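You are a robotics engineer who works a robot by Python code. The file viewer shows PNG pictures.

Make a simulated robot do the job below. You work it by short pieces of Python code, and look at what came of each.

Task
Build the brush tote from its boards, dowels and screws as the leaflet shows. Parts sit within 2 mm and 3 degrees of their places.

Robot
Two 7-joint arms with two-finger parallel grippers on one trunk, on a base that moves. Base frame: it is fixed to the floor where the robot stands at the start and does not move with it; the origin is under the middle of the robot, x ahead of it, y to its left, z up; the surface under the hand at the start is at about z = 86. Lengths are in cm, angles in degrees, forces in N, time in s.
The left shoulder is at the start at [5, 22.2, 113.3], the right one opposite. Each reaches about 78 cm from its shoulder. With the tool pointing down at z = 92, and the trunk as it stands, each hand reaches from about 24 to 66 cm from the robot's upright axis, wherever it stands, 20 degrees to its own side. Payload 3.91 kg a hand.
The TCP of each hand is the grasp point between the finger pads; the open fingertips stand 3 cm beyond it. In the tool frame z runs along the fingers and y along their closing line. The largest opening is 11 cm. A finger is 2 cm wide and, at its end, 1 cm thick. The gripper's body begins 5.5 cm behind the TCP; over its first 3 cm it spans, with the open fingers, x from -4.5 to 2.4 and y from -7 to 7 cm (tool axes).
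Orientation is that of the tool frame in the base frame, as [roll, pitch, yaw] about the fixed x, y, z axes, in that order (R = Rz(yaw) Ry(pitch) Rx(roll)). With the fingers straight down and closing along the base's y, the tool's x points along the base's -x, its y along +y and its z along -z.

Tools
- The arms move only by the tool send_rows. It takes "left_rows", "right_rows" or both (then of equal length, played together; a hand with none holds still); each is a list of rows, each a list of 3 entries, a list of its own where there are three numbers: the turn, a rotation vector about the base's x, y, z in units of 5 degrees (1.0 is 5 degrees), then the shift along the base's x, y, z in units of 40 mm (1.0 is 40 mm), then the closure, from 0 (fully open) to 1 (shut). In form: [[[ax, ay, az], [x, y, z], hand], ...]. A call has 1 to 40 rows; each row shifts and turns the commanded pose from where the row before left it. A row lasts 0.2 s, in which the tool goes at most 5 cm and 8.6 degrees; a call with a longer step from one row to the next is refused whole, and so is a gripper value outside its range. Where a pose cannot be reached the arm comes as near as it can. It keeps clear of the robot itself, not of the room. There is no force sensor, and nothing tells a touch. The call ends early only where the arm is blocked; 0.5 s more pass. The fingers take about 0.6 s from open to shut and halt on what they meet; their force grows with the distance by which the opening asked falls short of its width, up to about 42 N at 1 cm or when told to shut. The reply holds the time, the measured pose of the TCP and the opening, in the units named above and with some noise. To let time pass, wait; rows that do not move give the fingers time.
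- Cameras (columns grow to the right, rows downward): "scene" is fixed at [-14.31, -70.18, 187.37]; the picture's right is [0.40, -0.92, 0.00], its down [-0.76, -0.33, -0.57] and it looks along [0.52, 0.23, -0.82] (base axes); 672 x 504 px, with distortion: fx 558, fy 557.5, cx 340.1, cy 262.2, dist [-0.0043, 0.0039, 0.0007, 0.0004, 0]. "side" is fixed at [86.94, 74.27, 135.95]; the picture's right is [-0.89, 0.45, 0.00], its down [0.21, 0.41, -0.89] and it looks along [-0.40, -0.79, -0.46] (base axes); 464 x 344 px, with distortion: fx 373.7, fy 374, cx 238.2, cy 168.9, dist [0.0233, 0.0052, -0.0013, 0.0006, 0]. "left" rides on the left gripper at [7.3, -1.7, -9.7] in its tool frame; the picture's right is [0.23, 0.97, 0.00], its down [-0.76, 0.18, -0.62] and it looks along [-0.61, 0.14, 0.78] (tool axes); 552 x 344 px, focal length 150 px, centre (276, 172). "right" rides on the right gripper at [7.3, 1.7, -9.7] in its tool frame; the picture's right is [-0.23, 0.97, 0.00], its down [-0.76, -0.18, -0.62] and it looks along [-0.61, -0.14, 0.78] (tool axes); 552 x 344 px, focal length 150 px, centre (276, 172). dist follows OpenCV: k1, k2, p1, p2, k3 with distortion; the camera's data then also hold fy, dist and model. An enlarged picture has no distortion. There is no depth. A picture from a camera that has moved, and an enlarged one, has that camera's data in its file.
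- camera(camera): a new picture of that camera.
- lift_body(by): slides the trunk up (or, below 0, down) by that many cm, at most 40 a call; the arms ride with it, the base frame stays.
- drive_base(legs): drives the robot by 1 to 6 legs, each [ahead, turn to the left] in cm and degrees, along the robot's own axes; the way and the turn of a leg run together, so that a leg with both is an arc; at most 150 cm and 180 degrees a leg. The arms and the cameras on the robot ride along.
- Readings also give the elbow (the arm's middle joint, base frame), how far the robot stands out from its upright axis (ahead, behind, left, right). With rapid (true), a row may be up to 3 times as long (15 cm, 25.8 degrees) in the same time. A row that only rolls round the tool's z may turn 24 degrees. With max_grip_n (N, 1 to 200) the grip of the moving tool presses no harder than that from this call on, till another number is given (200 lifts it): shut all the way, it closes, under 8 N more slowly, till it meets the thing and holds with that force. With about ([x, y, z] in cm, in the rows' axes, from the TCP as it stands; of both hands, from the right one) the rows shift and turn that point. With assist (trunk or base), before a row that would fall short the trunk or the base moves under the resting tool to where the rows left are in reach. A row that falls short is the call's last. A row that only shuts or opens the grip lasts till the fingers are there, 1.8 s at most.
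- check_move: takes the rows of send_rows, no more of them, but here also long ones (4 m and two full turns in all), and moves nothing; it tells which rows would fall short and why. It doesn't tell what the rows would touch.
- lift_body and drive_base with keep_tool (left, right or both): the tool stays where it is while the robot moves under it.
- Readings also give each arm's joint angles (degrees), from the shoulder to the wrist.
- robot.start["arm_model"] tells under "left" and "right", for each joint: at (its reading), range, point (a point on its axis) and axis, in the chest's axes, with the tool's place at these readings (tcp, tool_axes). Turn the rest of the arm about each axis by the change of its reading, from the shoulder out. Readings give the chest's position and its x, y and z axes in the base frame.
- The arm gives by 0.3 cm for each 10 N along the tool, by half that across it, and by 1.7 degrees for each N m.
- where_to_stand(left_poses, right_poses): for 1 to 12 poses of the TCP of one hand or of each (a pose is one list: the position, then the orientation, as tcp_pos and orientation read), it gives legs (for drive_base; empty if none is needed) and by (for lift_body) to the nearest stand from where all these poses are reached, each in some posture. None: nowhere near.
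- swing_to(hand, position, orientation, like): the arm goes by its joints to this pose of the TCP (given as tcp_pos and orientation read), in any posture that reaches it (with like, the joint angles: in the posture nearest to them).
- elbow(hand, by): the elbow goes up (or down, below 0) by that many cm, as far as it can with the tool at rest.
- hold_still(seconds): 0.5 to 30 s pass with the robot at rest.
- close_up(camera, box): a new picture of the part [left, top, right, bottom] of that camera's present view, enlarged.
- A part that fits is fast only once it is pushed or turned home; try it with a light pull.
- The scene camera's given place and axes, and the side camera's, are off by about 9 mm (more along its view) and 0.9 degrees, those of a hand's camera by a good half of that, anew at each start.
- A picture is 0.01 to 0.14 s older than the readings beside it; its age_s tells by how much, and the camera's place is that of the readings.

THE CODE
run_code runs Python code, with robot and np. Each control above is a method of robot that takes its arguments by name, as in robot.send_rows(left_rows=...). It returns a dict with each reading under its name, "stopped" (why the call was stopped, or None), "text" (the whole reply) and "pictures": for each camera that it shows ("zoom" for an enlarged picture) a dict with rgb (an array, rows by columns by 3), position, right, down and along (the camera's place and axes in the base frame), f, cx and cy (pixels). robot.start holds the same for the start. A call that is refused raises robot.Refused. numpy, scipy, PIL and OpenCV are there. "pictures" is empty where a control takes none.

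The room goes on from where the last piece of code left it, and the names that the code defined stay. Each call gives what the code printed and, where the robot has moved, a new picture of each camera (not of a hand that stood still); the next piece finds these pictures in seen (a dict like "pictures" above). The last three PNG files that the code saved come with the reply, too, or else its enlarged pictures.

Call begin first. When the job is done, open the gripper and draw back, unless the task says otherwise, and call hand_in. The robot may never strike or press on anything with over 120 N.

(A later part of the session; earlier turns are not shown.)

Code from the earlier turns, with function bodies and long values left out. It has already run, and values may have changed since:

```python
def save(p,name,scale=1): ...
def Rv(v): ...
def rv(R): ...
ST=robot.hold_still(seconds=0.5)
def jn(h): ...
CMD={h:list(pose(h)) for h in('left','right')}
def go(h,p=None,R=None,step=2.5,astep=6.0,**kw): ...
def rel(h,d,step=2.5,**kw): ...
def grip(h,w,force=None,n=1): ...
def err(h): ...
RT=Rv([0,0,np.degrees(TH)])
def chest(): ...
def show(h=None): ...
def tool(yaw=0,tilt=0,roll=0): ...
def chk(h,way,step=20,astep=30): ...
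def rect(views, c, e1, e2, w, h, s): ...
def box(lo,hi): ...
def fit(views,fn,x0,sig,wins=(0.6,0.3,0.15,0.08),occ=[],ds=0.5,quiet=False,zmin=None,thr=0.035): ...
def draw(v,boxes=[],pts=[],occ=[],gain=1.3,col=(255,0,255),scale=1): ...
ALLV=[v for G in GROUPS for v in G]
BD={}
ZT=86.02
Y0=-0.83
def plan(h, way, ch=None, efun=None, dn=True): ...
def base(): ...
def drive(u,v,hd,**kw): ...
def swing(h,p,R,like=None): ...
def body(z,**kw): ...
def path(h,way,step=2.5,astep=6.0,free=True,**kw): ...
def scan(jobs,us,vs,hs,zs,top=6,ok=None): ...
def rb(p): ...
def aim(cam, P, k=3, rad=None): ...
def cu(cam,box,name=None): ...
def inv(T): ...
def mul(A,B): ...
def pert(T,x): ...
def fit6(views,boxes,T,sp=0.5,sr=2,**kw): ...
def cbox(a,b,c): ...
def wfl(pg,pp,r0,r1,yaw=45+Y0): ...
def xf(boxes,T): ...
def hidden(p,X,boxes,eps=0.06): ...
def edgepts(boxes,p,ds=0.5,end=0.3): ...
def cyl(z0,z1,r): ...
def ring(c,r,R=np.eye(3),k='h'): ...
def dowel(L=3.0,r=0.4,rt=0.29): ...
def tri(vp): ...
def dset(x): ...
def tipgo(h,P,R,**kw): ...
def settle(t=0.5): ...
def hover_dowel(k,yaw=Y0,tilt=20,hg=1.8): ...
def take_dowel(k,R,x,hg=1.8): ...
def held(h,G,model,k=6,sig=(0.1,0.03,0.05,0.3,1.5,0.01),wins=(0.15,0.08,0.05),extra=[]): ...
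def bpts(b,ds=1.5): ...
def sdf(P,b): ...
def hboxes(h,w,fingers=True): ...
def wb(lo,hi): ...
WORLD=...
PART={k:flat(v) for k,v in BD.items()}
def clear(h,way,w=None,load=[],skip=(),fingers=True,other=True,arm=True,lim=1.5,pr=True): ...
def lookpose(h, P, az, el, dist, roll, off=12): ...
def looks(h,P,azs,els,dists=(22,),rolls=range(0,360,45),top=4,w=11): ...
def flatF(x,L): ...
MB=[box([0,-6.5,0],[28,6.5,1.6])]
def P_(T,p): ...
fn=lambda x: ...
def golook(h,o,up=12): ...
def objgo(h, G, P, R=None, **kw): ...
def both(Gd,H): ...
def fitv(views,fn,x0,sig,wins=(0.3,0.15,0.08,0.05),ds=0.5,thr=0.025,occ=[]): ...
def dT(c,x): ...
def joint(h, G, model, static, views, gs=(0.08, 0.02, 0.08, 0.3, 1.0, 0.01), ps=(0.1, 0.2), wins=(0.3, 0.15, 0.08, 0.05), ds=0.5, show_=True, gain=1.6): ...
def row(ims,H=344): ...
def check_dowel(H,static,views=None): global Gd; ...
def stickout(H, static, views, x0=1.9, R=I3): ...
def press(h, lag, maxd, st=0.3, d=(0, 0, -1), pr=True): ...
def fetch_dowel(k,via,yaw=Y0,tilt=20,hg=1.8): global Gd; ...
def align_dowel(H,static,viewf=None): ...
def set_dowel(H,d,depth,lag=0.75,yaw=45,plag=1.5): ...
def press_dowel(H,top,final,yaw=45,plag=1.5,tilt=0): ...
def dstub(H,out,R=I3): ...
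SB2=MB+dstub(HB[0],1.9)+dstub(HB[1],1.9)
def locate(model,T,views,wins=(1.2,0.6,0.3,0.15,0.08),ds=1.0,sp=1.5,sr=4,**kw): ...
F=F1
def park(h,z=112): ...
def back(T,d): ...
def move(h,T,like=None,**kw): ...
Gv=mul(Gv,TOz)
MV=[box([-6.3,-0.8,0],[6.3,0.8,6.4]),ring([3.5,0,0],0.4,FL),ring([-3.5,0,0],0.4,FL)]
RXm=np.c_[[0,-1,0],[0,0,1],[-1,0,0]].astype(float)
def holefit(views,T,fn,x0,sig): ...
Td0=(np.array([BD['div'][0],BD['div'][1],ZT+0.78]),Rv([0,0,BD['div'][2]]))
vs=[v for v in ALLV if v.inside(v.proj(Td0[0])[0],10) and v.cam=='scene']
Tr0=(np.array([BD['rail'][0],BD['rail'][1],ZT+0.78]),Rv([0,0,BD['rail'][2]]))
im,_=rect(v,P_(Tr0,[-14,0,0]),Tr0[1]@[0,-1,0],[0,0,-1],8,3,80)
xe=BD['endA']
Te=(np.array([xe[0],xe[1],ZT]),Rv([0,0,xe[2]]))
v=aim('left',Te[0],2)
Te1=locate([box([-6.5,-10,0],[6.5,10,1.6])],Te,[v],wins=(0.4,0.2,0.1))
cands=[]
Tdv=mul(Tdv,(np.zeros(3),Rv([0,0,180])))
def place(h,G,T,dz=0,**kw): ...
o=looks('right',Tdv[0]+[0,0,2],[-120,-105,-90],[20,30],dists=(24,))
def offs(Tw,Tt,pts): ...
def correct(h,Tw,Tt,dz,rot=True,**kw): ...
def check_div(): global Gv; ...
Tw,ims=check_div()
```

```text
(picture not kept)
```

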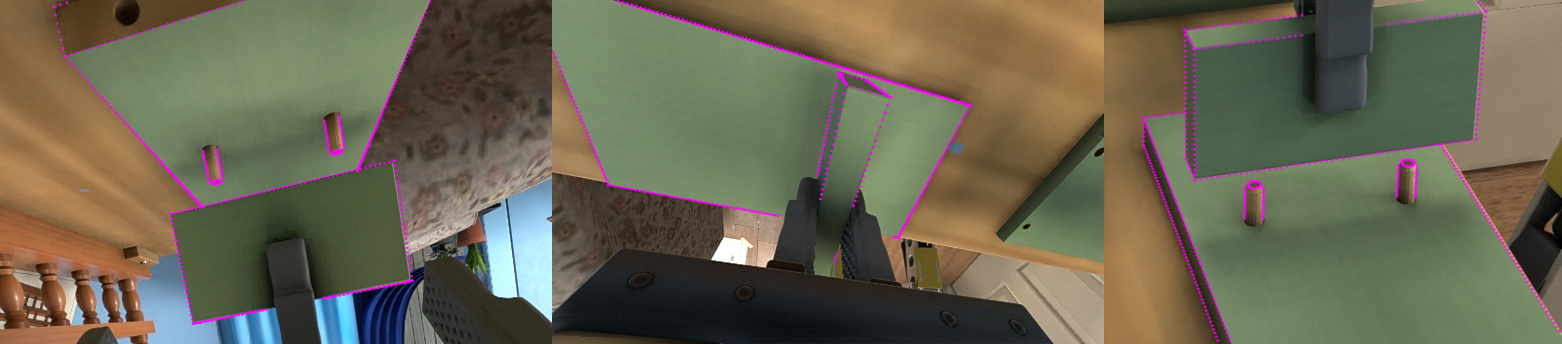

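```python
for i in range(3):
    correct('left',Tw,Tdv,2.2,step=0.6);Tw,ims=check_div()
    if max(np.hypot(*(P_(Tw,p)-P_(Tdv,p))[:2]) for p in([3.5,0,0],[-3.5,0,0]))<0.05: break
correct('left',Tw,Tdv,1.9,step=0.2)
log=press('left',0.8,2.5)
Tw,ims=check_div();save(row(ims),'a.png')
```

```text
joint n 444 med 0.011 hand [-0.05  0.08  0.08  0.16  0.02  0.05] grasp [ 0.02 -0.    0.01 -0.14  0.14 -0.02]
  off [-0.035 -0.038  2.215]  off [-0.035 -0.008  2.215]  rot [-0.03 -0.    0.25]
 joint n 460 med 0.011 hand [-0.06  0.07  0.07  0.12  0.03  0.08] grasp [-0.    0.01  0.02 -0.04  0.01 -0.02]
  off [-0.019 -0.002  2.148]  off [-0.019 -0.034  2.139]  rot [-0.03  0.07 -0.26]
 (advance,lag) [(0.28, 0.02), (0.33, 0.27), (0.49, 0.41), (0.53, 0.67), (0.58, 0.92)]
 joint n 332 med 0.011 hand [-0.05 -0.02  0.23  0.2  -0.07  0.27] grasp [ 0.01 -0.01 -0.03 -0.06  0.22  0.  ]
  off [-0.028 -0.081  1.256]  off [-0.028 -0.056  1.289]  rot [ 0.06 -0.27  0.21]
at 401 s; pictures: scene, left, side, t.png, a.png
```

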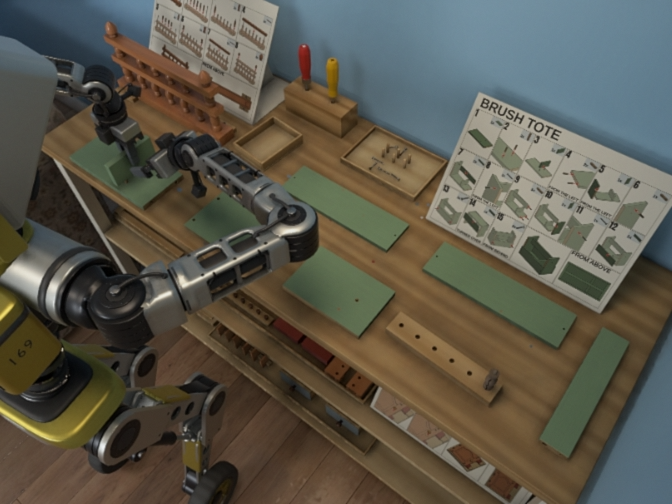

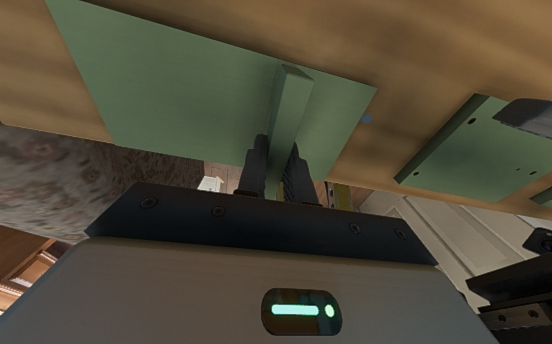

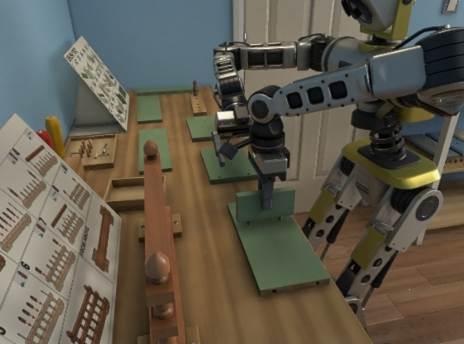

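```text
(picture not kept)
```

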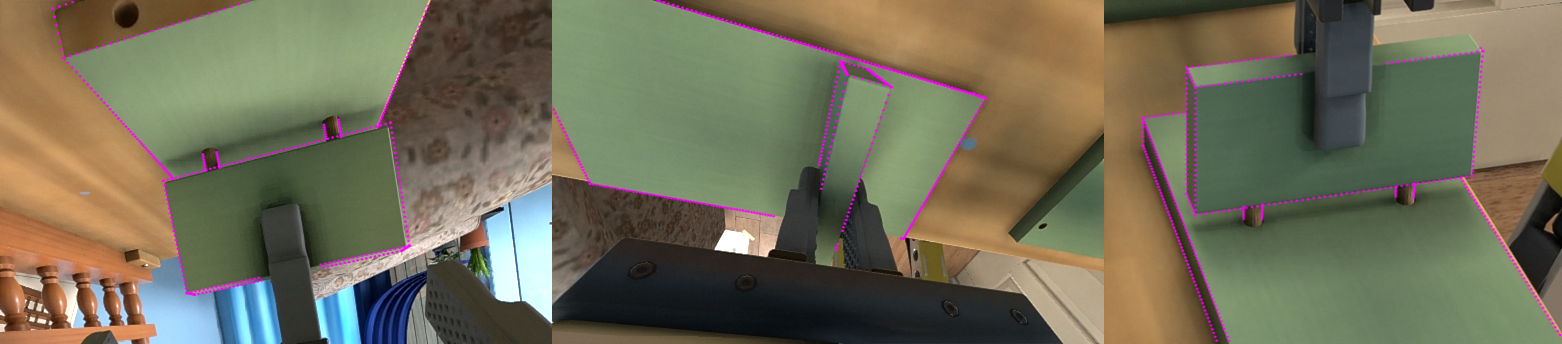

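```python
h='left'
rel(h,[0,0,0.85],step=0.3,free=False,tol=2);grip(h,3.2);rel(h,[0,0,5.5],step=1.5);grip(h,0)
Rp=tool(Y0,0,180)
def seat(views,model,T,static,z0,wins=(0.4,0.2,0.1,0.05),ds=0.6,axis=(0,0,1.),gain=1.6):
    # pose of a part that should sit at T (and may stand z0 proud), relative to the static model
    def Tw(x): return pert(T,x[:6])
    def fn(x,k):
        v=views[k];return xf(xf(model,Tw(x))+static,dT(v.tp[0] if v.tp is not None else T[0],x[6+6*k:12+6*k]))
    sig=[0.1,0.1,0.6,2,2,2]
    for v in views: sig+=[0.15]*3+[0.3 if v.tp is not None else 0.1]*3
    x0=np.zeros(len(sig));x0[:3]=z0*np.array(axis)
    x,n,med=fitv(views,fn,x0,sig,wins,ds)
    print(' seat',np.round(x[:3],2),np.round(x[3:6],1),'n',n,'med %.3f'%med);return Tw(x),[draw(v,fn(x,k),gain=gain) for k,v in enumerate(views)]
top=Tdv[0]+[0,0,6.4+1.27]
tipgo(h,top+[0,0,0.4],Rp,step=1)
log=press(h,2.4,4.3);print(err(h))
def unload(h,l,extra=2.5): rel(h,[0,0,l+0.2],step=0.4,free=False,tol=2,check=False);rel(h,[0,0,extra],step=1.5,tol=2)
unload(h,log[-1][1])
c=Tdv[0]+[0,0,2];F=locate(MB,F,[aim('side',c,2.5),aim('right',c,2)],wins=(0.8,0.4,0.2,0.1));Tdv=mul(F,(np.array([18.82,0,1.6]),Rv([0,0,270])))
Tw,ims=seat([aim('right',c,2.5),aim('side',c,5)],MV,Tdv,xf(MB,F),max(0,1.27+0.4-log[-1][0]));save(row(ims),'a.png')
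```

```text
(advance,lag) [(0.5, -0.2), (0.55, 0.05), (0.55, 0.35), (0.55, 0.65), (0.54, 0.96), (0.65, 1.15), (0.74, 1.36), (0.81, 1.59), (0.86, 1.84), (0.95, 2.05), (0.94, 2.36), (1.13, 2.47)]
(array([0.007, 0.038, 2.527]), array([ 0.375, -0.478,  0.008]))
 fit [ 0.097 -0.061 -0.451] n 82 med 0.023 sd [0.01 0.04 0.07]
 seat [-0.03  0.03  0.64] [-1.  -0.2  0.3] n 204 med 0.010
at 414 s; pictures: scene, left, side, t.png, a.png
```

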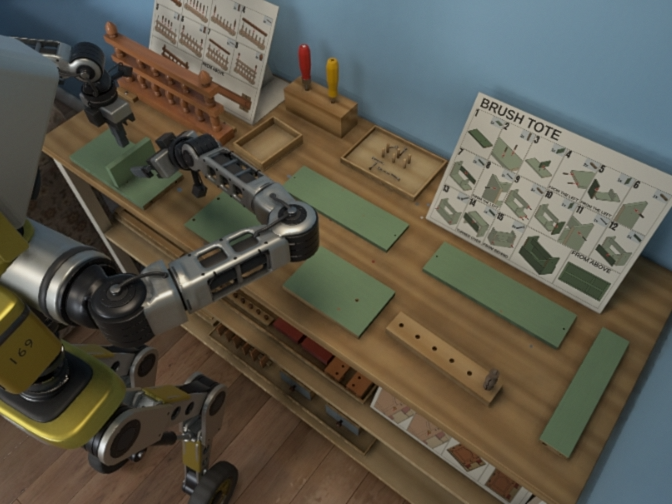

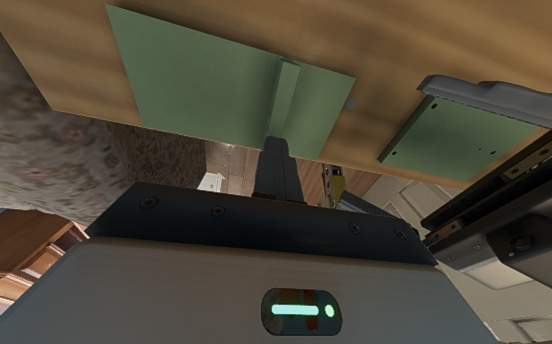

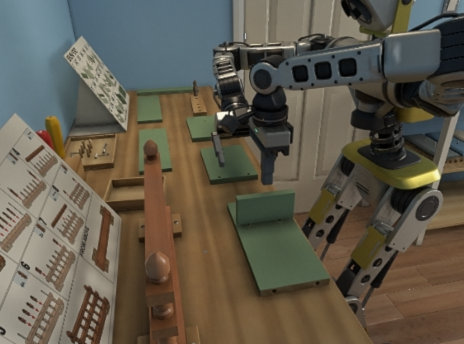

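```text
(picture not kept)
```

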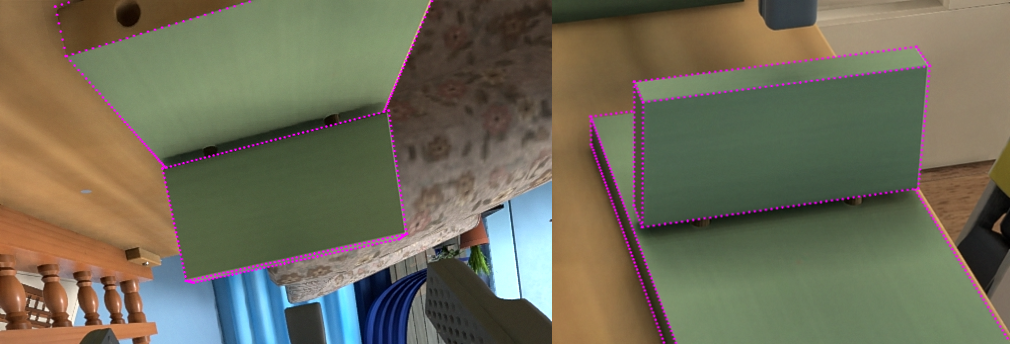

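```python
def press(h,lag,maxd,st=0.3,d=(0,0,-1),pr=True,first=0):
    d=np.array(d,float);e0=-err(h)[0]@d;tot=0;log=[];c0=chest();p0=CMD[h][0].copy()
    while tot<maxd-1e-6:
        s=min(st if tot>0 or not first else first,maxd-tot);rel(h,d*s,step=0.35,free=False,tol=4.5,check=False);tot+=s;l=-err(h)[0]@d-e0
        log.append((round(tot-l,2),round(l,2)))
        if l>lag: break
    lean=-(mul(chest(),inv(c0))[0]+mul(chest(),inv(c0))[1]@p0-p0)@d
    if pr: print(' (adv,lag)',' '.join('%.2f,%.2f'%a for a in log),'lean part %.2f'%lean)
    return log
def poke(h,P,R,lag,maxadv,first=0.9,pr=True):
    tipgo(h,np.array(P)+[0,0,1.5],R);tipgo(h,np.array(P)+[0,0,0.35],R,step=0.6)
    log=press(h,lag,0.35+maxadv+lag,first=first,pr=pr);unload(h,log[-1][1],0.8+max(0,log[-1][0]-0.35));return log[-1][0]-0.35
g=0.64
for y in(5,-5):
    a=poke(h,P_(Tdv,[y,0,6.4+g]),Rp,2.3,0.5)
    Tw,ims=seat([aim('right',c,2.5),aim('side',c,5)],MV,Tdv,xf(MB,F),max(0,g-a/2));g=Tw[0][2]-Tdv[0][2]
save(row(ims),'a.png')
```

```text
(adv,lag) 0.35,0.55 0.35,0.85 0.36,1.14 0.38,1.42 0.39,1.71 0.36,2.04 0.37,2.33 lean part 0.14
 seat [-0.03  0.01  0.63] [-1.  -0.3 -0.1] n 199 med 0.010
 (adv,lag) 0.21,0.69 0.22,0.98 0.24,1.26 0.25,1.55 0.43,1.67 0.44,1.96 0.45,2.25 0.47,2.53 lean part 0.23
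 seat [-0.02  0.05  0.53] [-0.9  0.2  0.4] n 190 med 0.008
at 430 s; pictures: scene, left, side, t.png, a.png
```

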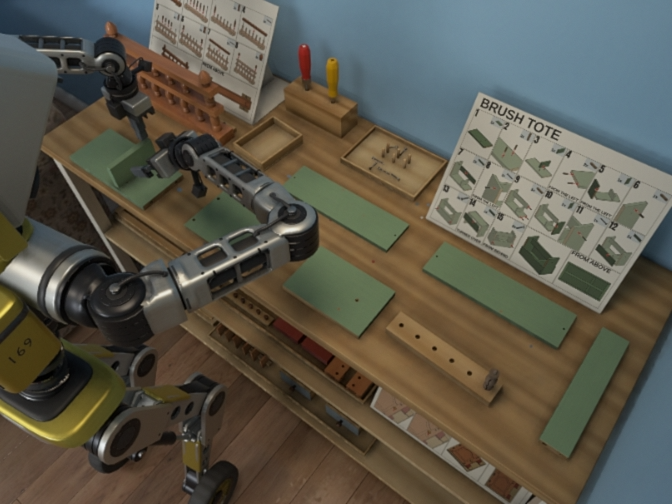

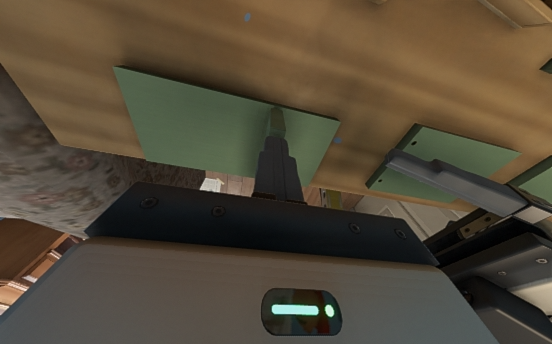

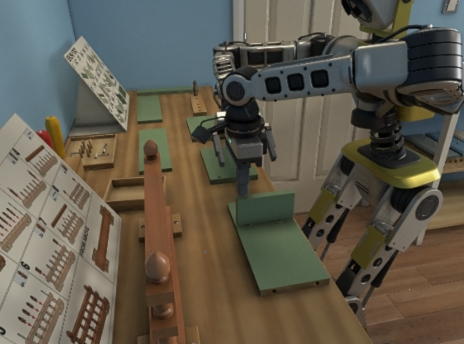

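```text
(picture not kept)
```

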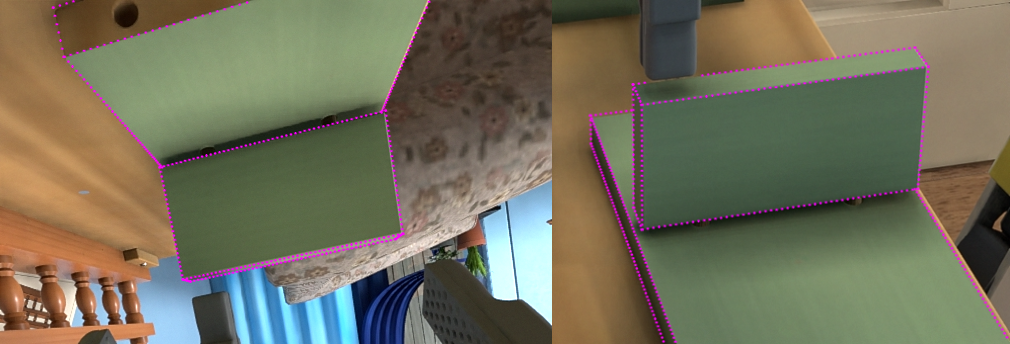

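```python
for y in(4.5,-4.5,3,-3):
    a=poke(h,P_(Tdv,[y,0,6.4+g]),Rp,2.45,0.5,first=1.4)
    Tw,ims=seat([aim('right',c,2.5),aim('side',c,5)],MV,Tdv,xf(MB,F),max(0,g-0.08));g=Tw[0][2]-Tdv[0][2]
    if g<0.04: break
save(row(ims),'a.png')
```

```text
(adv,lag) 0.33,1.07 0.34,1.36 0.36,1.64 0.38,1.92 0.36,2.24 0.37,2.53 lean part 0.26
 seat [-0.01  0.06  0.46] [-1.1 -0.7  0.9] n 203 med 0.012
 (adv,lag) 0.36,1.04 0.38,1.32 0.39,1.61 0.39,1.91 0.41,2.19 0.41,2.49 lean part 0.27
 seat [0.01 0.07 0.42] [-1.1 -0.   0.7] n 197 med 0.012
 (adv,lag) 0.21,1.19 0.22,1.48 0.22,1.78 0.24,2.06 0.25,2.35 0.26,2.64 lean part 0.23
 seat [-0.02 -0.01  0.37] [-1.  -0.6  0.5] n 201 med 0.014
 (adv,lag) 0.45,0.95 0.46,1.24 0.47,1.53 0.48,1.82 0.49,2.11 0.50,2.40 0.38,2.82 lean part 0.23
 seat [-0.01  0.01  0.33] [-1.2  0.1  0.6] n 204 med 0.010
at 461 s; pictures: scene, left, side, t.png, a.png
```

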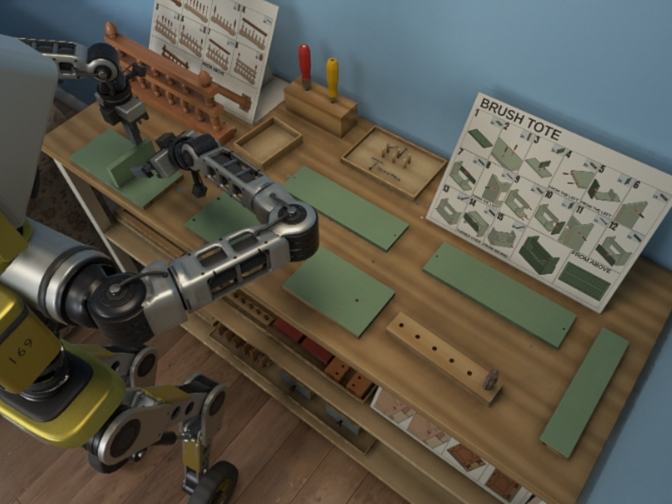

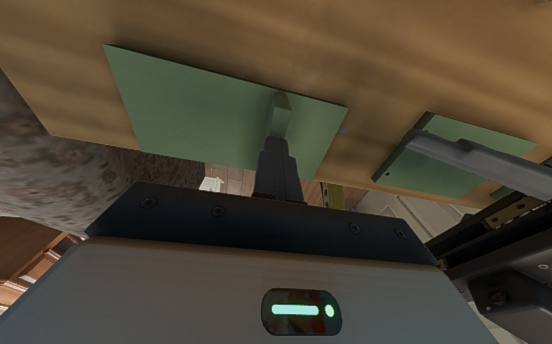

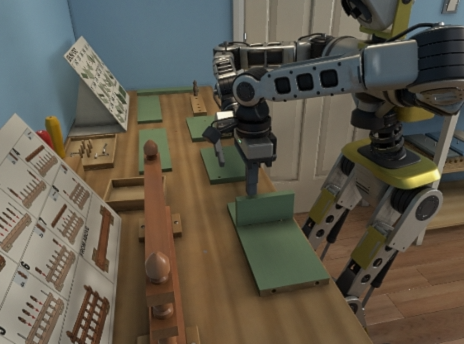

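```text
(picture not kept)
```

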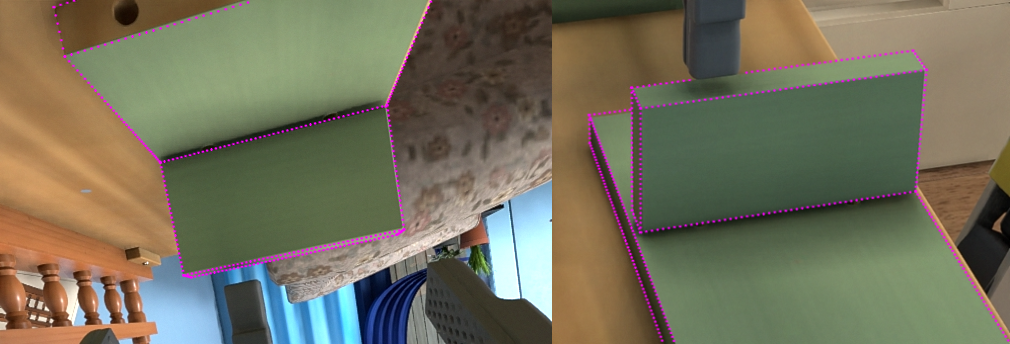

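```python
def poke(h,P,R,lag,maxadv,first=0.9,pr=True,st=0.4):
    tipgo(h,np.array(P)+[0,0,0.9],R,check=False);tipgo(h,np.array(P)+[0,0,0.35],R,step=0.6,check=False)
    log=press(h,lag,0.35+maxadv+lag,first=first,pr=pr,st=st);l=log[-1][1]
    rel(h,[0,0,l+0.2+0.6+max(0,log[-1][0]-0.35)],step=0.45,free=False,tol=2,check=False);return log[-1][0]-0.35
for y in(5,-5,5,-5,5,-5):
    a=poke(h,P_(Tdv,[y,0,6.4+g]),Rp,2.0,0.5,first=0.8)
    Tw,ims=seat([aim('right',c,2.5),aim('side',c,5)],MV,Tdv,xf(MB,F),max(0,g-0.05),wins=(0.2,0.1,0.05));g=Tw[0][2]-Tdv[0][2]
    if g<0.03: break
save(row(ims),'a.png')
```

```text
(adv,lag) 0.27,0.53 0.30,0.90 0.32,1.28 0.44,1.56 0.46,1.94 0.49,2.31 lean part 0.21
 seat [-0.03 -0.01  0.34] [-1.4 -0.4  0.4] n 205 med 0.011
 (adv,lag) 0.18,0.62 0.20,1.00 0.22,1.38 0.31,1.69 0.32,2.08 lean part 0.29
 seat [-0.07 -0.13  0.21] [-0.8  0.1  0. ] n 205 med 0.008
 (adv,lag) 0.12,0.68 0.13,1.07 0.14,1.46 0.15,1.85 0.11,2.29 lean part 0.40
 seat [-0.07 -0.18  0.17] [-0.8 -0.2  0.2] n 196 med 0.009
 (adv,lag) 0.23,0.57 0.25,0.95 0.27,1.33 0.28,1.72 0.30,2.10 lean part 0.15
 seat [-0.03  0.04  0.2 ] [0.8 0.2 0.1] n 182 med 0.007
 (adv,lag) 0.00,0.80 0.01,1.19 0.04,1.56 0.06,1.94 0.08,2.32 lean part 0.47
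 seat [-0.02 -0.01  0.16] [ 0.6 -0.4  0.1] n 192 med 0.006
 (adv,lag) 0.25,0.55 0.26,0.94 0.28,1.32 0.30,1.70 0.30,2.10 lean part 0.10
 seat [-0.02  0.01  0.1 ] [ 1.3 -0.   0.2] n 198 med 0.010
at 503 s; pictures: scene, left, side, t.png, a.png
```

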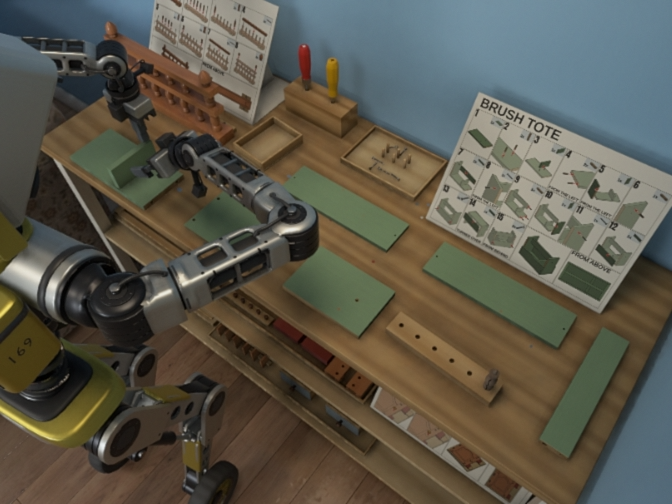

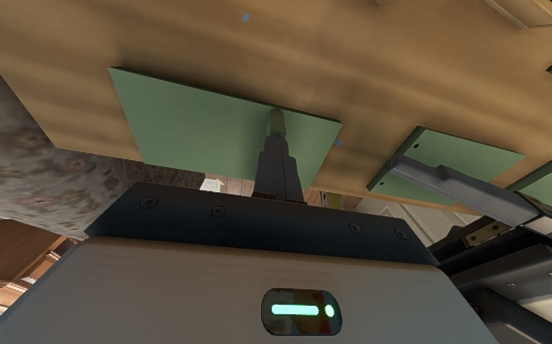

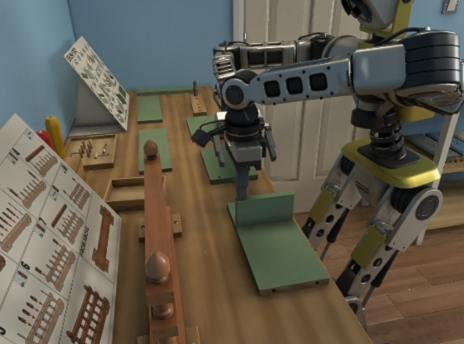

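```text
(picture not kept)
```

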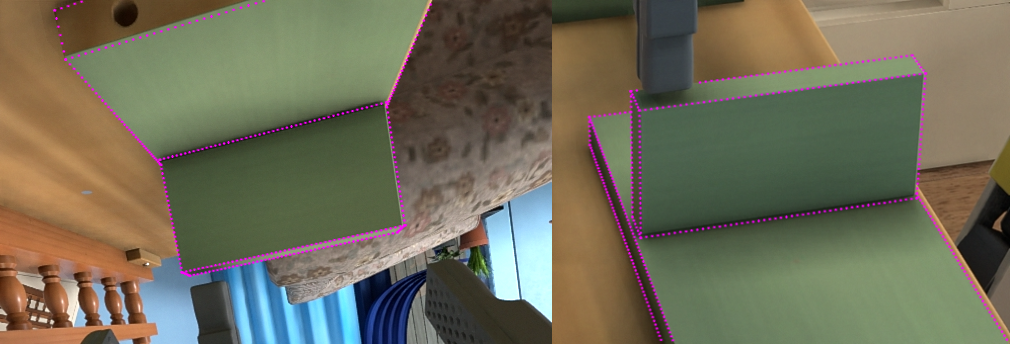

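```python
F=locate(MB,F,[aim('side',c,2.5),aim('right',c,2)],wins=(0.4,0.2,0.1));Tdv=mul(F,(np.array([18.82,0,1.6]),Rv([0,0,270])))
for y in(5,-5,4,-4,0):
    a=poke(h,P_(Tdv,[y,0,6.4+g]),Rp,2.1,0.5,first=1.2)
    Tw,ims=seat([aim('right',c,2.5),aim('side',c,5)],MV,Tdv,xf(MB,F),max(0,g-0.04),wins=(0.2,0.1,0.05));g=max(0,Tw[0][2]-Tdv[0][2])
save(row([draw(aim('right',Tdv[0],4),gain=1.8),draw(aim('side',Tdv[0],6),gain=1.8)]),'a.png')
```

```text
fit [ 0.076 -0.071 -0.033] n 87 med 0.021 sd [0.01 0.03 0.08]
 (adv,lag) 0.43,0.77 0.46,1.14 0.48,1.52 0.22,2.18 lean part 0.21
 seat [-0.05 -0.04  0.08] [ 0.7 -0.3 -0.1] n 216 med 0.007
 (adv,lag) 0.20,1.00 0.22,1.38 0.23,1.77 0.25,2.15 lean part 0.36
 seat [-0.01  0.03  0.05] [ 0.6 -0.1  0.7] n 202 med 0.009
 (adv,lag) 0.14,1.06 0.14,1.46 0.16,1.84 0.17,2.23 lean part 0.44
 seat [-0.01  0.05  0.01] [ 1.6 -0.4 -0. ] n 212 med 0.007
 (adv,lag) 0.11,1.09 0.11,1.49 0.13,1.87 0.14,2.26 lean part 0.36
 seat [ 0.    0.05 -0.01] [ 1.5 -0.1  0.8] n 220 med 0.008
 (adv,lag) 0.12,1.08 0.12,1.48 0.13,1.87 0.13,2.27 lean part 0.14
 seat [ 0.    0.07 -0.01] [ 1.7 -0.2  0.5] n 226 med 0.006
at 535 s; pictures: scene, left, side, t.png, a.png
```

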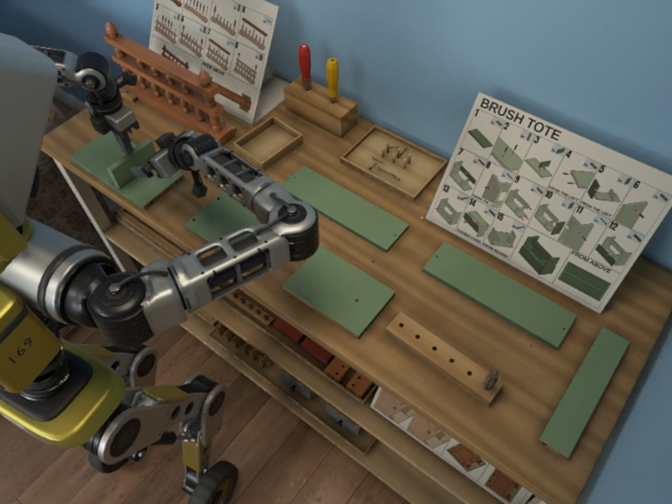

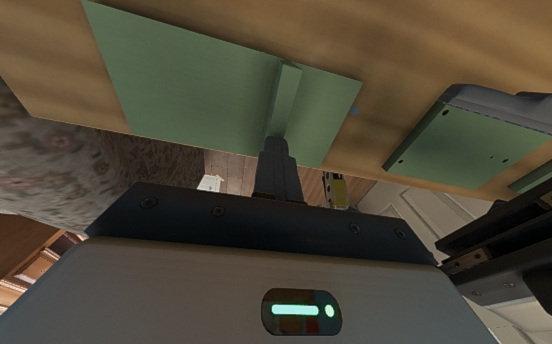

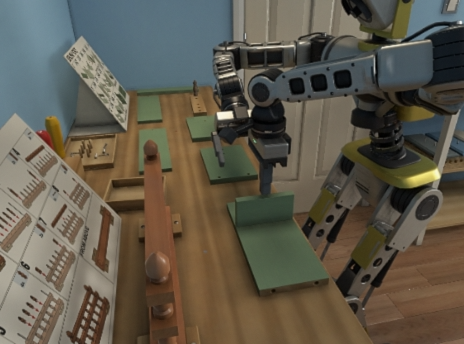

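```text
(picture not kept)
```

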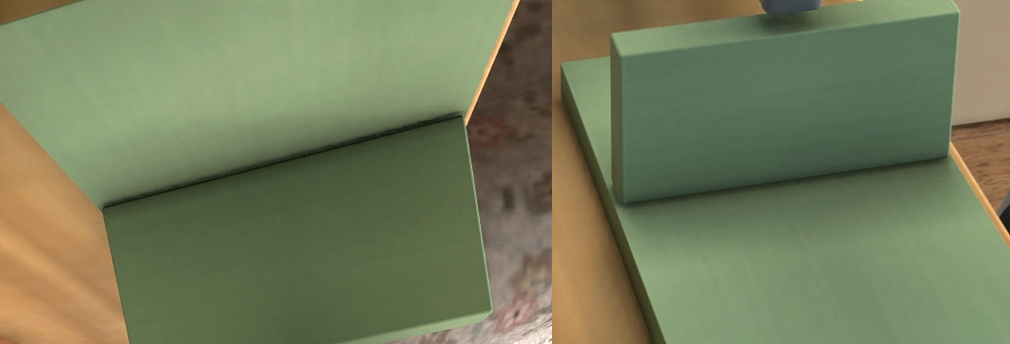

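```python
rel('left',[0,0,8]);grip('left',11)
def ASM(parts): return [b for p in parts for b in p]
MDV=[box([18.02,-6.3,1.6],[19.62,6.3,8.0])]
PART['base']=xf(MB+MDV,F)
Pn=P_(F,[18.82,-6.5,3.5])
o=looks('left',Pn,[170,180],[0,8],dists=(17,20))
golook('left',o[0])
v=aim('left',Pn,3)
im,_=rect(v,Pn,F[1]@[1,0,0],[0,0,-1],10,10,60);save((im*1.5).clip(0,255).astype(np.uint8),'a.png')
Tw,ims=seat([v,aim('right',c,2.5),aim('side',c,5)],MV,Tdv,xf(MB,F),0,wins=(0.2,0.1,0.05))
```

```text
((170, 0, 20, 225), 26.0, np.float64(4.6), array([-40.,  62., -24., 118.,  51.,  48., 114.]))
((180, 0, 20, 180), 23.8, np.float64(4.7), array([-41.,  34., -26., 120.,  51.,  45., 137.]))
((180, 0, 20, 225), 22.4, np.float64(5.1), array([-41.,  53., -26., 122.,  59.,  48.,  98.]))
((170, 0, 20, 180), 24.8, np.float64(3.9), array([-35.,  52., -34., 119.,  57.,  52., 143.]))
 seat [-0.02  0.03  0.09] [ 0.2  0.1 -0. ] n 371 med 0.007
at 546 s; pictures: scene, left, side, a.png, t.png
```

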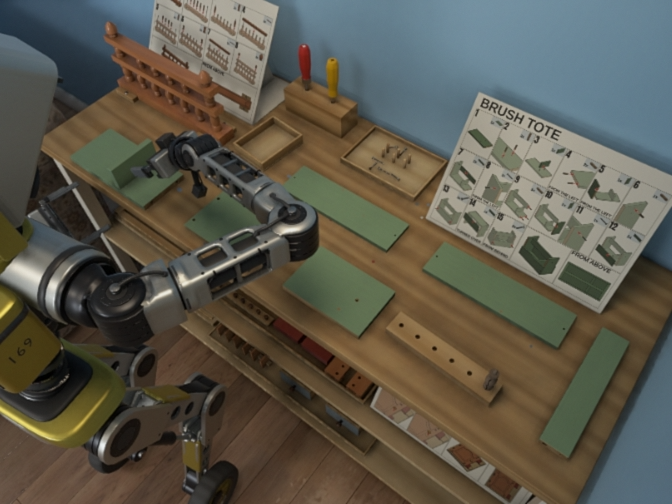

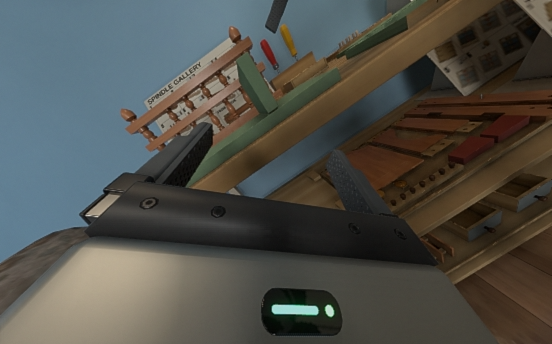

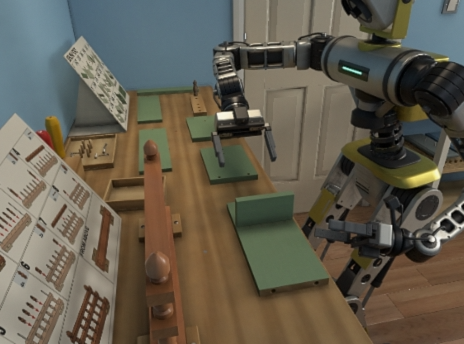

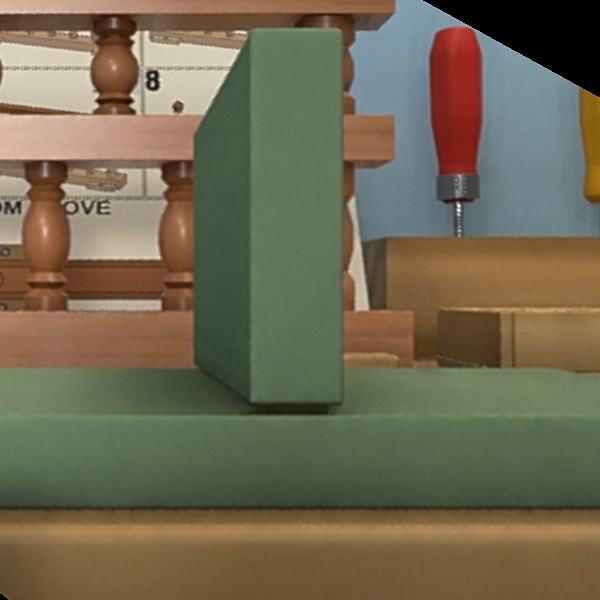

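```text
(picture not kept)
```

```python
rel('left',[-6,3,16]);park('left')
Pc=P_(F,[18.82,0,1.65])
rel('right',[0,-8,10])
o=looks('right',Pc,[-150,-135,-125],[1],dists=(22,26))
golook('right',o[0])
def gapview(cam,P,e1,w=14,hh=3,s=70,k=3):
    v=aim(cam,P,k);im,_=rect(v,P,e1,[0,0,-1],w,hh,s);return (im*1.7).clip(0,255).astype(np.uint8)
def gd():
    Tw,ims=seat([aim('right',Pc+[0,0,2],3),aim('side',c,5)],MV,Tdv,xf(MB,F),0.08,wins=(0.2,0.1,0.05));return gapview('right',P_(F,[19.62,0,1.65]),F[1]@[0,1,0])
G0_=gd();save(G0_,'a.png')
```

```text
Traceback (most recent call last):
  File "code8", line 69, in rel
    def rel(h,d,step=2.5,**kw): return go(h,CMD[h][0]+np.array(d,float),None,step,**kw)
                                       ~~^^^^^^^^^^^^^^^^^^^^^^^^^^^^^^^^^^^^^^^^^^^^^^
  File "code8", line 68, in go
    def go(h,p=None,R=None,step=2.5,astep=6.0,**kw): return path(h,[(p,R)],step,astep,**kw)
                                                            ~~~~^^^^^^^^^^^^^^^^^^^^^^^^^^^
  File "code26", line 81, in path
    r=_path(h,way,step,astep,**kw)
  File "code22", line 6, in path
    if 'every row' not in t: raise RuntimeError(t)
                             ^^^^^^^^^^^^^^^^^^^^^
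RuntimeError: left hand would fall short: row 2 (row 2: joint 4 at its end (1 is at the shoulder); short by 1.7 cm and 0.0 degrees; the last pose is in reach with the trunk moved by 5.0 cm; with assist the robot looks for a place from which the rows are in reach)
at 546 s; pictures: scene, side
```

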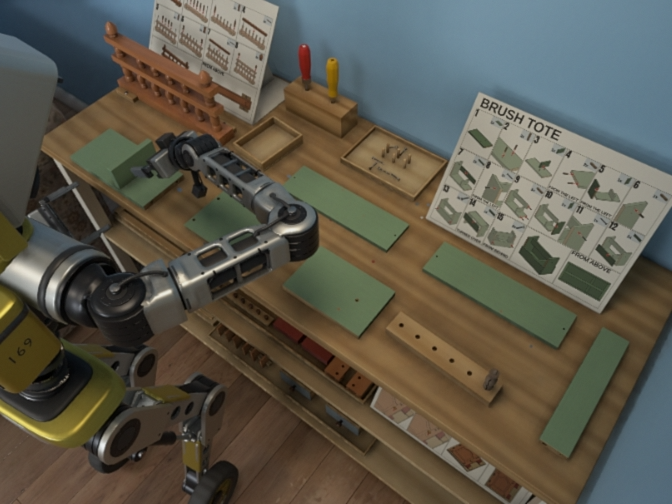

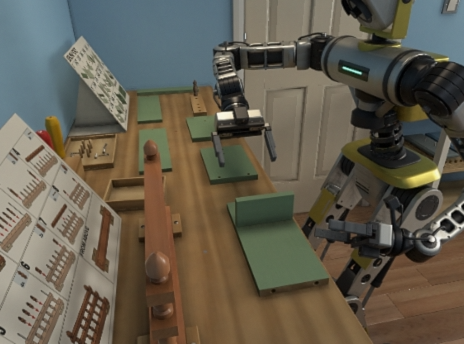

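```python
rel('left',[-1,2,16]);park('left')
Pc=P_(F,[18.82,0,1.65])
rel('right',[0,-8,10])
o=looks('right',Pc,[-150,-135,-125],[1],dists=(22,26))
golook('right',o[0])
def gapview(cam,P,e1,w=14,hh=3,s=70,k=3,e2=(0,0,-1)):
    v=aim(cam,P,k);im,_=rect(v,P,e1,e2,w,hh,s);return (im*1.7).clip(0,255).astype(np.uint8)
def gd():
    Tw,ims=seat([aim('right',Pc+[0,0,2],3),aim('side',c,5)],MV,Tdv,xf(MB,F),0.08,wins=(0.2,0.1,0.05));return gapview('right',P_(F,[19.62,0,1.65]),F[1]@[0,1,0])
G0_=gd();save(G0_,'a.png')
```

```text
Traceback (most recent call last):
  File "code8", line 69, in rel
    def rel(h,d,step=2.5,**kw): return go(h,CMD[h][0]+np.array(d,float),None,step,**kw)
                                       ~~^^^^^^^^^^^^^^^^^^^^^^^^^^^^^^^^^^^^^^^^^^^^^^
  File "code8", line 68, in go
    def go(h,p=None,R=None,step=2.5,astep=6.0,**kw): return path(h,[(p,R)],step,astep,**kw)
                                                            ~~~~^^^^^^^^^^^^^^^^^^^^^^^^^^^
  File "code26", line 81, in path
    r=_path(h,way,step,astep,**kw)
  File "code22", line 6, in path
    if 'every row' not in t: raise RuntimeError(t)
                             ^^^^^^^^^^^^^^^^^^^^^
RuntimeError: left hand would fall short: row 2 (row 2: joint 4 at its end (1 is at the shoulder); short by 1.5 cm and 0.0 degrees; the last pose is in reach with the trunk moved by 5.0 cm; with assist the robot looks for a place from which the rows are in reach)
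at 546 s; pictures: scene, side
```

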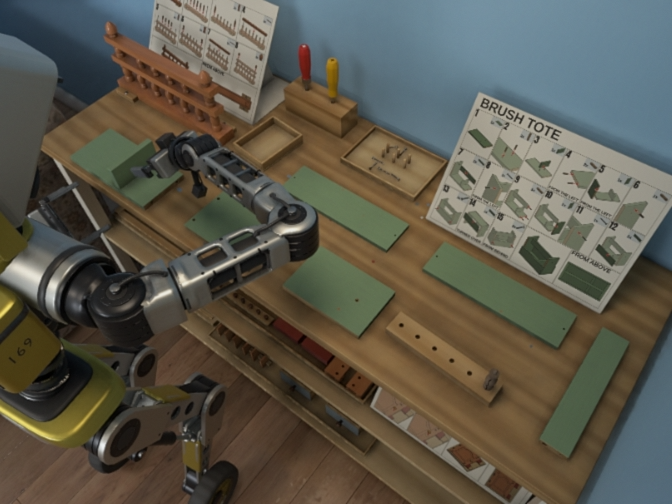

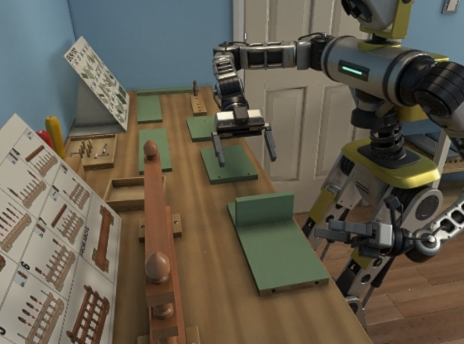

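```python
def tryrel(h,ds,**kw):
    for d in ds:
        if 'every row' in chk(h,[(CMD[h][0]+np.array(d,float),None)],10,20): return rel(h,d,**kw)
    raise RuntimeError('no way')
show('left')
tryrel('left',[[0,8,14],[0,8,11],[0,4,10]]);park('left')
Pc=P_(F,[18.82,0,1.65])
rel('right',[0,-8,10])
o=looks('right',Pc,[-150,-135,-125],[1],dists=(22,26))
golook('right',o[0])
def gapview(cam,P,e1,w=14,hh=3,s=70,k=3,e2=(0,0,-1)):
    v=aim(cam,P,k);im,_=rect(v,P,e1,e2,w,hh,s);return (im*1.7).clip(0,255).astype(np.uint8)
def gd():
    Tw,ims=seat([aim('right',Pc+[0,0,2],3),aim('side',c,5)],MV,Tdv,xf(MB,F),0.08,wins=(0.2,0.1,0.05));return gapview('right',P_(F,[19.62,0,1.65]),F[1]@[0,1,0])
G0_=gd();save(G0_,'a.png')
```

```text
left [31.88 31.66 85.19] err [0.09 0.04 0.09] [-0.1 -0.1 -0.2] w 11.01 q [ -44    9   16  118  -44   43 -165]
((-125, 1, 26, 270), 24.7, np.float64(2.8), array([ 21.,  17., -92., 119., -62., -62., -12.]))
((-135, 1, 22, 0), 19.0, np.float64(4.0), array([ 23.,  14., -73., 125., -28., -61.,  51.]))
((-125, 1, 22, 0), 18.1, np.float64(3.2), array([ 10.,  13., -53., 126.,  -4., -45.,  19.]))
((-135, 1, 26, 0), 11.9, np.float64(5.2), array([  -5.,    9.,  -57.,  132.,  152.,   50., -155.]))
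Traceback (most recent call last):
  File "code45", line 6, in golook
    m=plan(h,[(p,T[1]),T]);swing(h,p,T[1],like=m[1]);go(h,*T)
                                                     ~~^^^^^^
  File "code8", line 68, in go
    def go(h,p=None,R=None,step=2.5,astep=6.0,**kw): return path(h,[(p,R)],step,astep,**kw)
                                                            ~~~~^^^^^^^^^^^^^^^^^^^^^^^^^^^
  File "code26", line 81, in path
    r=_path(h,way,step,astep,**kw)
  File "code22", line 6, in path
    if 'every row' not in t: raise RuntimeError(t)
                             ^^^^^^^^^^^^^^^^^^^^^
RuntimeError: right hand would fall short: row 1, 2 (row 1: the arm would meet the robot's body; short by 4.8 cm and 0.0 degrees; the last pose is in reach with the trunk moved by -10.0 cm; with assist the robot looks for a place from which the rows are in reach)
at 560 s; pictures: scene, right, left, side
```

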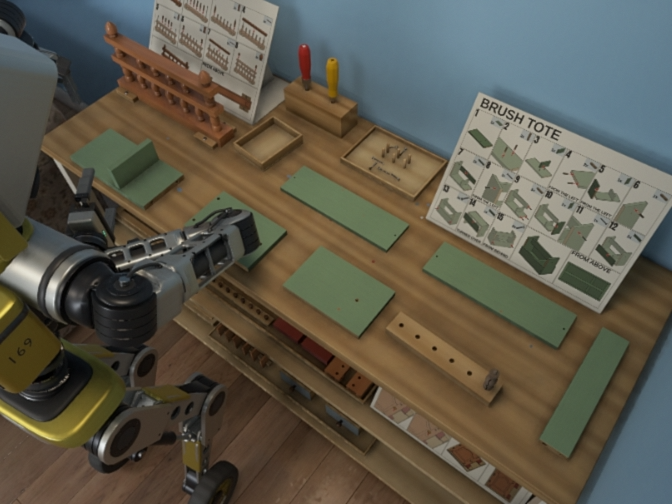

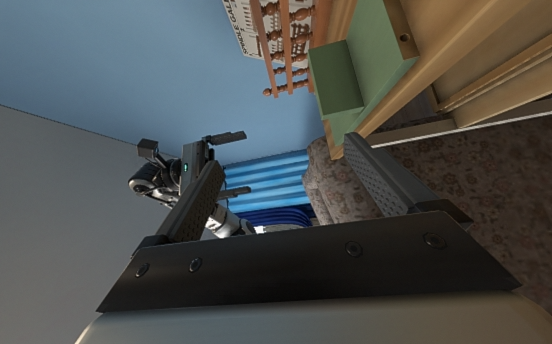

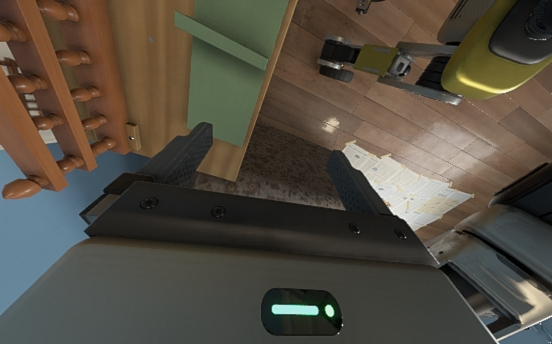

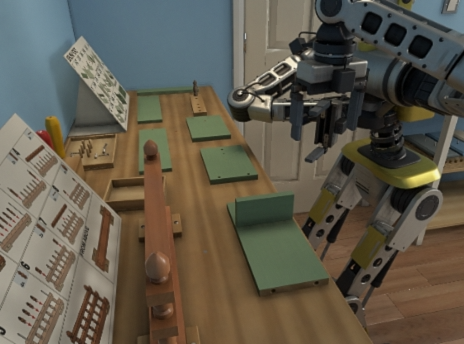

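```python
_clear=clear
def clear(h,way,w=None,**kw):
    u,v,hd=base();z=chest()[0][2]
    WORLD['body']=xf([box([-14,-17,z-55],[15,17,z+12])],(np.array([u,v,0]),Rv([0,0,hd])))[0]
    return _clear(h,way,w,**kw)
tryrel('right',[[4,-6,8],[2,-4,5]]);park('right')
grip('left',0);h='left'
tipgo(h,P_(Tdv,[5,0,10]),Rp)
g=0.1
for y in(5,-5,4,-4,5,-5):
    a=poke(h,P_(Tdv,[y,0,6.4+g]),Rp,2.6,0.5,first=1.5,st=0.3)
rel('left',[-4,0,10]);grip('left',11)
o=looks('left',Pn,[170],[0],dists=(20,),rolls=[225]);golook('left',o[0])
v=aim('left',Pn,3);F=locate(MB,F,[aim('side',c,2.5),aim('scene',c,4)],wins=(0.4,0.2,0.1));Tdv=mul(F,(np.array([18.82,0,1.6]),Rv([0,0,270])))
save(gapview('left',Pn-[0,0,1.5],F[1]@[1,0,0],8,4,100,6),'a.png')
Tw,ims=seat([v,aim('side',c,5)],MV,Tdv,xf(MB,F),0,wins=(0.2,0.1,0.05))
```

```text
Traceback (most recent call last):
  File "code73", line 7, in <module>
    tryrel('right',[[4,-6,8],[2,-4,5]]);park('right')
    ~~~~~~^^^^^^^^^^^^^^^^^^^^^^^^^^^^^
  File "code72", line 5, in tryrel
    raise RuntimeError('no way')
RuntimeError: no way
at 560 s; pictures: scene, side
```

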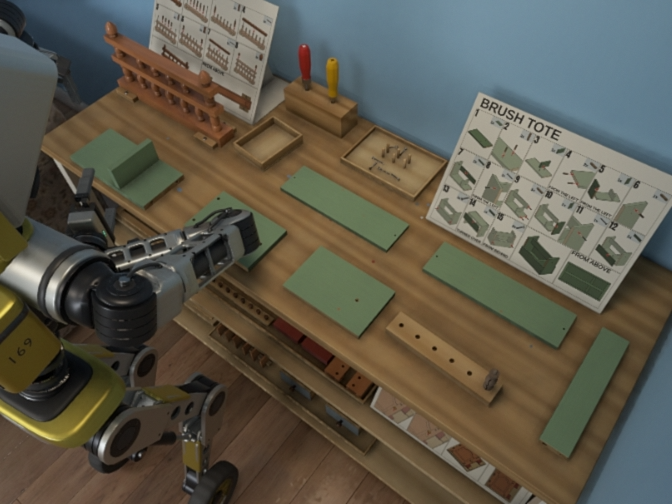

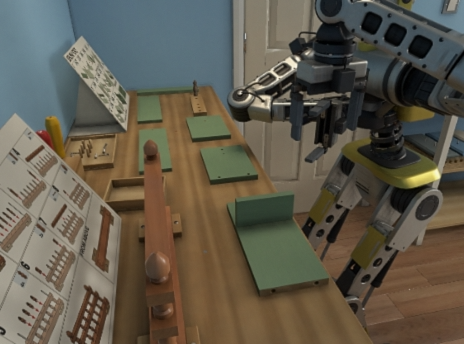

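```python
show('right');print(RT.T@np.array(ST['right_elbow']),CMD['right'][0]-19*CMD['right'][1][:,2],base())
for d in([4,-6,8],[5,0,0],[6,0,5],[0,0,5],[4,4,4],[8,0,8]): print(d,chk('right',[(CMD['right'][0]+d,None)],10,20)[:170])
```

```text
right [ 30.45  14.94 101.31] err [-0.07  0.09 -0.04] [-0.3 -0.1 -0.2] w 10.97 q [  66    2 -113  141  -33 -109   -5]
[ 40.808 -13.17  100.84 ] [ 16.619   1.903 101.671] (np.float64(5.944359030092433), np.float64(3.079593434425811), np.float64(9.2))
[4, -6, 8] right hand would fall short: row 1, 2 (row 1: joint 4 at its end (1 is at the shoulder); short by 3.9 cm and 0.0 degrees; no clear posture reaches the last pose from here
[5, 0, 0] every row is in reach
[6, 0, 5] every row is in reach
[0, 0, 5] right hand would fall short: row 1 (row 1: the arm would meet the robot's body; short by 2.3 cm and 0.0 degrees; the last pose is in reach with the trunk moved by 5.0 cm;
[4, 4, 4] every row is in reach
[8, 0, 8] every row is in reach
at 560 s; pictures: scene, side
```

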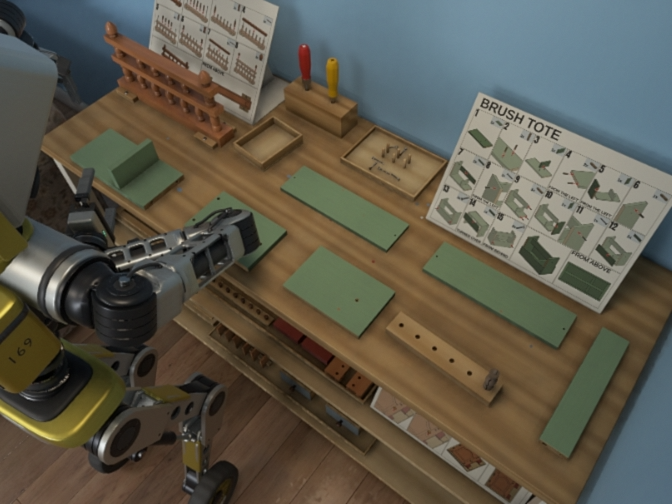

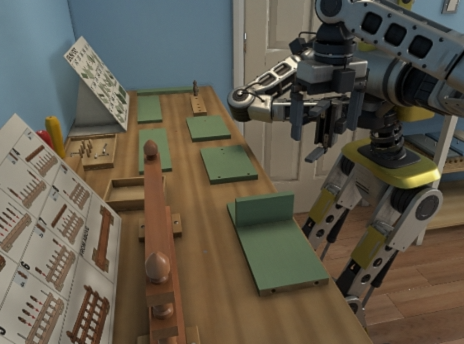

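```python
rel('right',[10,-2,6]);park('right');show('right')
def golook(h,o,up=12):
    T=o[5];p=T[0]+[0,0,up]-4*T[1][:,2]
    m=plan(h,[(p,T[1]),T])
    if m[0]<8: p=T[0]+[0,0,up];m=plan(h,[(p,T[1]),T])
    assert m[0]>=5,m
    move(h,(p,T[1]),m[1]) if np.abs(jn(h)-m[1]).max()<70 else swing(h,p,T[1],like=m[1])
    go(h,*T);LOOKUP[h]=(p,T[1])
LOOKUP={}
grip('left',0);h='left'
tipgo(h,P_(Tdv,[5,0,10]),Rp)
g=0.1
for y in(5,-5,4,-4,5,-5):
    a=poke(h,P_(Tdv,[y,0,6.4+g]),Rp,2.6,0.5,first=1.5,st=0.3)
rel('left',[-4,0,10]);grip('left',11)
o=looks('left',Pn,[170],[0],dists=(20,),rolls=[225,180]);golook('left',o[0])
v=aim('left',Pn,3);F=locate(MB,F,[aim('side',c,2.5),aim('scene',c,4)],wins=(0.4,0.2,0.1));Tdv=mul(F,(np.array([18.82,0,1.6]),Rv([0,0,270])))
save(gapview('left',Pn-[0,0,1.5],F[1]@[1,0,0],8,4,100,6),'a.png')
Tw,ims=seat([v,aim('side',c,5)],MV,Tdv,xf(MB,F),0,wins=(0.2,0.1,0.05))
```

```text
right [ 45.38 -14.9  111.97] err [ 0.06 -0.05 -0.03] [-0.2 -0.1  0.1] w 10.97 q [115  58 -84 113 -66 109 -30]
STOPPED: stopped in row 1 (left hand): the arm was blocked; the commanded pose is now the measured one
left joints allow a turn about the tool's z of: [220.0, -120.0]
stopped in row 1 (left hand): the arm was blocked; the commanded pose is now the measured one
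(array([0.381, 0.099, 2.872]), array([ 0.096, -0.317,  0.01 ]))
Traceback (most recent call last):
  File "code8", line 69, in rel
    def rel(h,d,step=2.5,**kw): return go(h,CMD[h][0]+np.array(d,float),None,step,**kw)
                                       ~~^^^^^^^^^^^^^^^^^^^^^^^^^^^^^^^^^^^^^^^^^^^^^^
  File "code8", line 68, in go
    def go(h,p=None,R=None,step=2.5,astep=6.0,**kw): return path(h,[(p,R)],step,astep,**kw)
                                                            ~~~~^^^^^^^^^^^^^^^^^^^^^^^^^^^
  File "code26", line 81, in path
    r=_path(h,way,step,astep,**kw)
  File "code22", line 11, in path
    print('\n'.join(l for l in r['text'].split('\n') if ':' not in l[:32] or 'stop' in l));print(e);sync(h);raise RuntimeError('stopped or off')
                                                                                                            ^^^^^^^^^^^^^^^^^^^^^^^^^^^^^^^^^^^^
RuntimeError: stopped or off
at 576 s; pictures: scene, right, left, side
```

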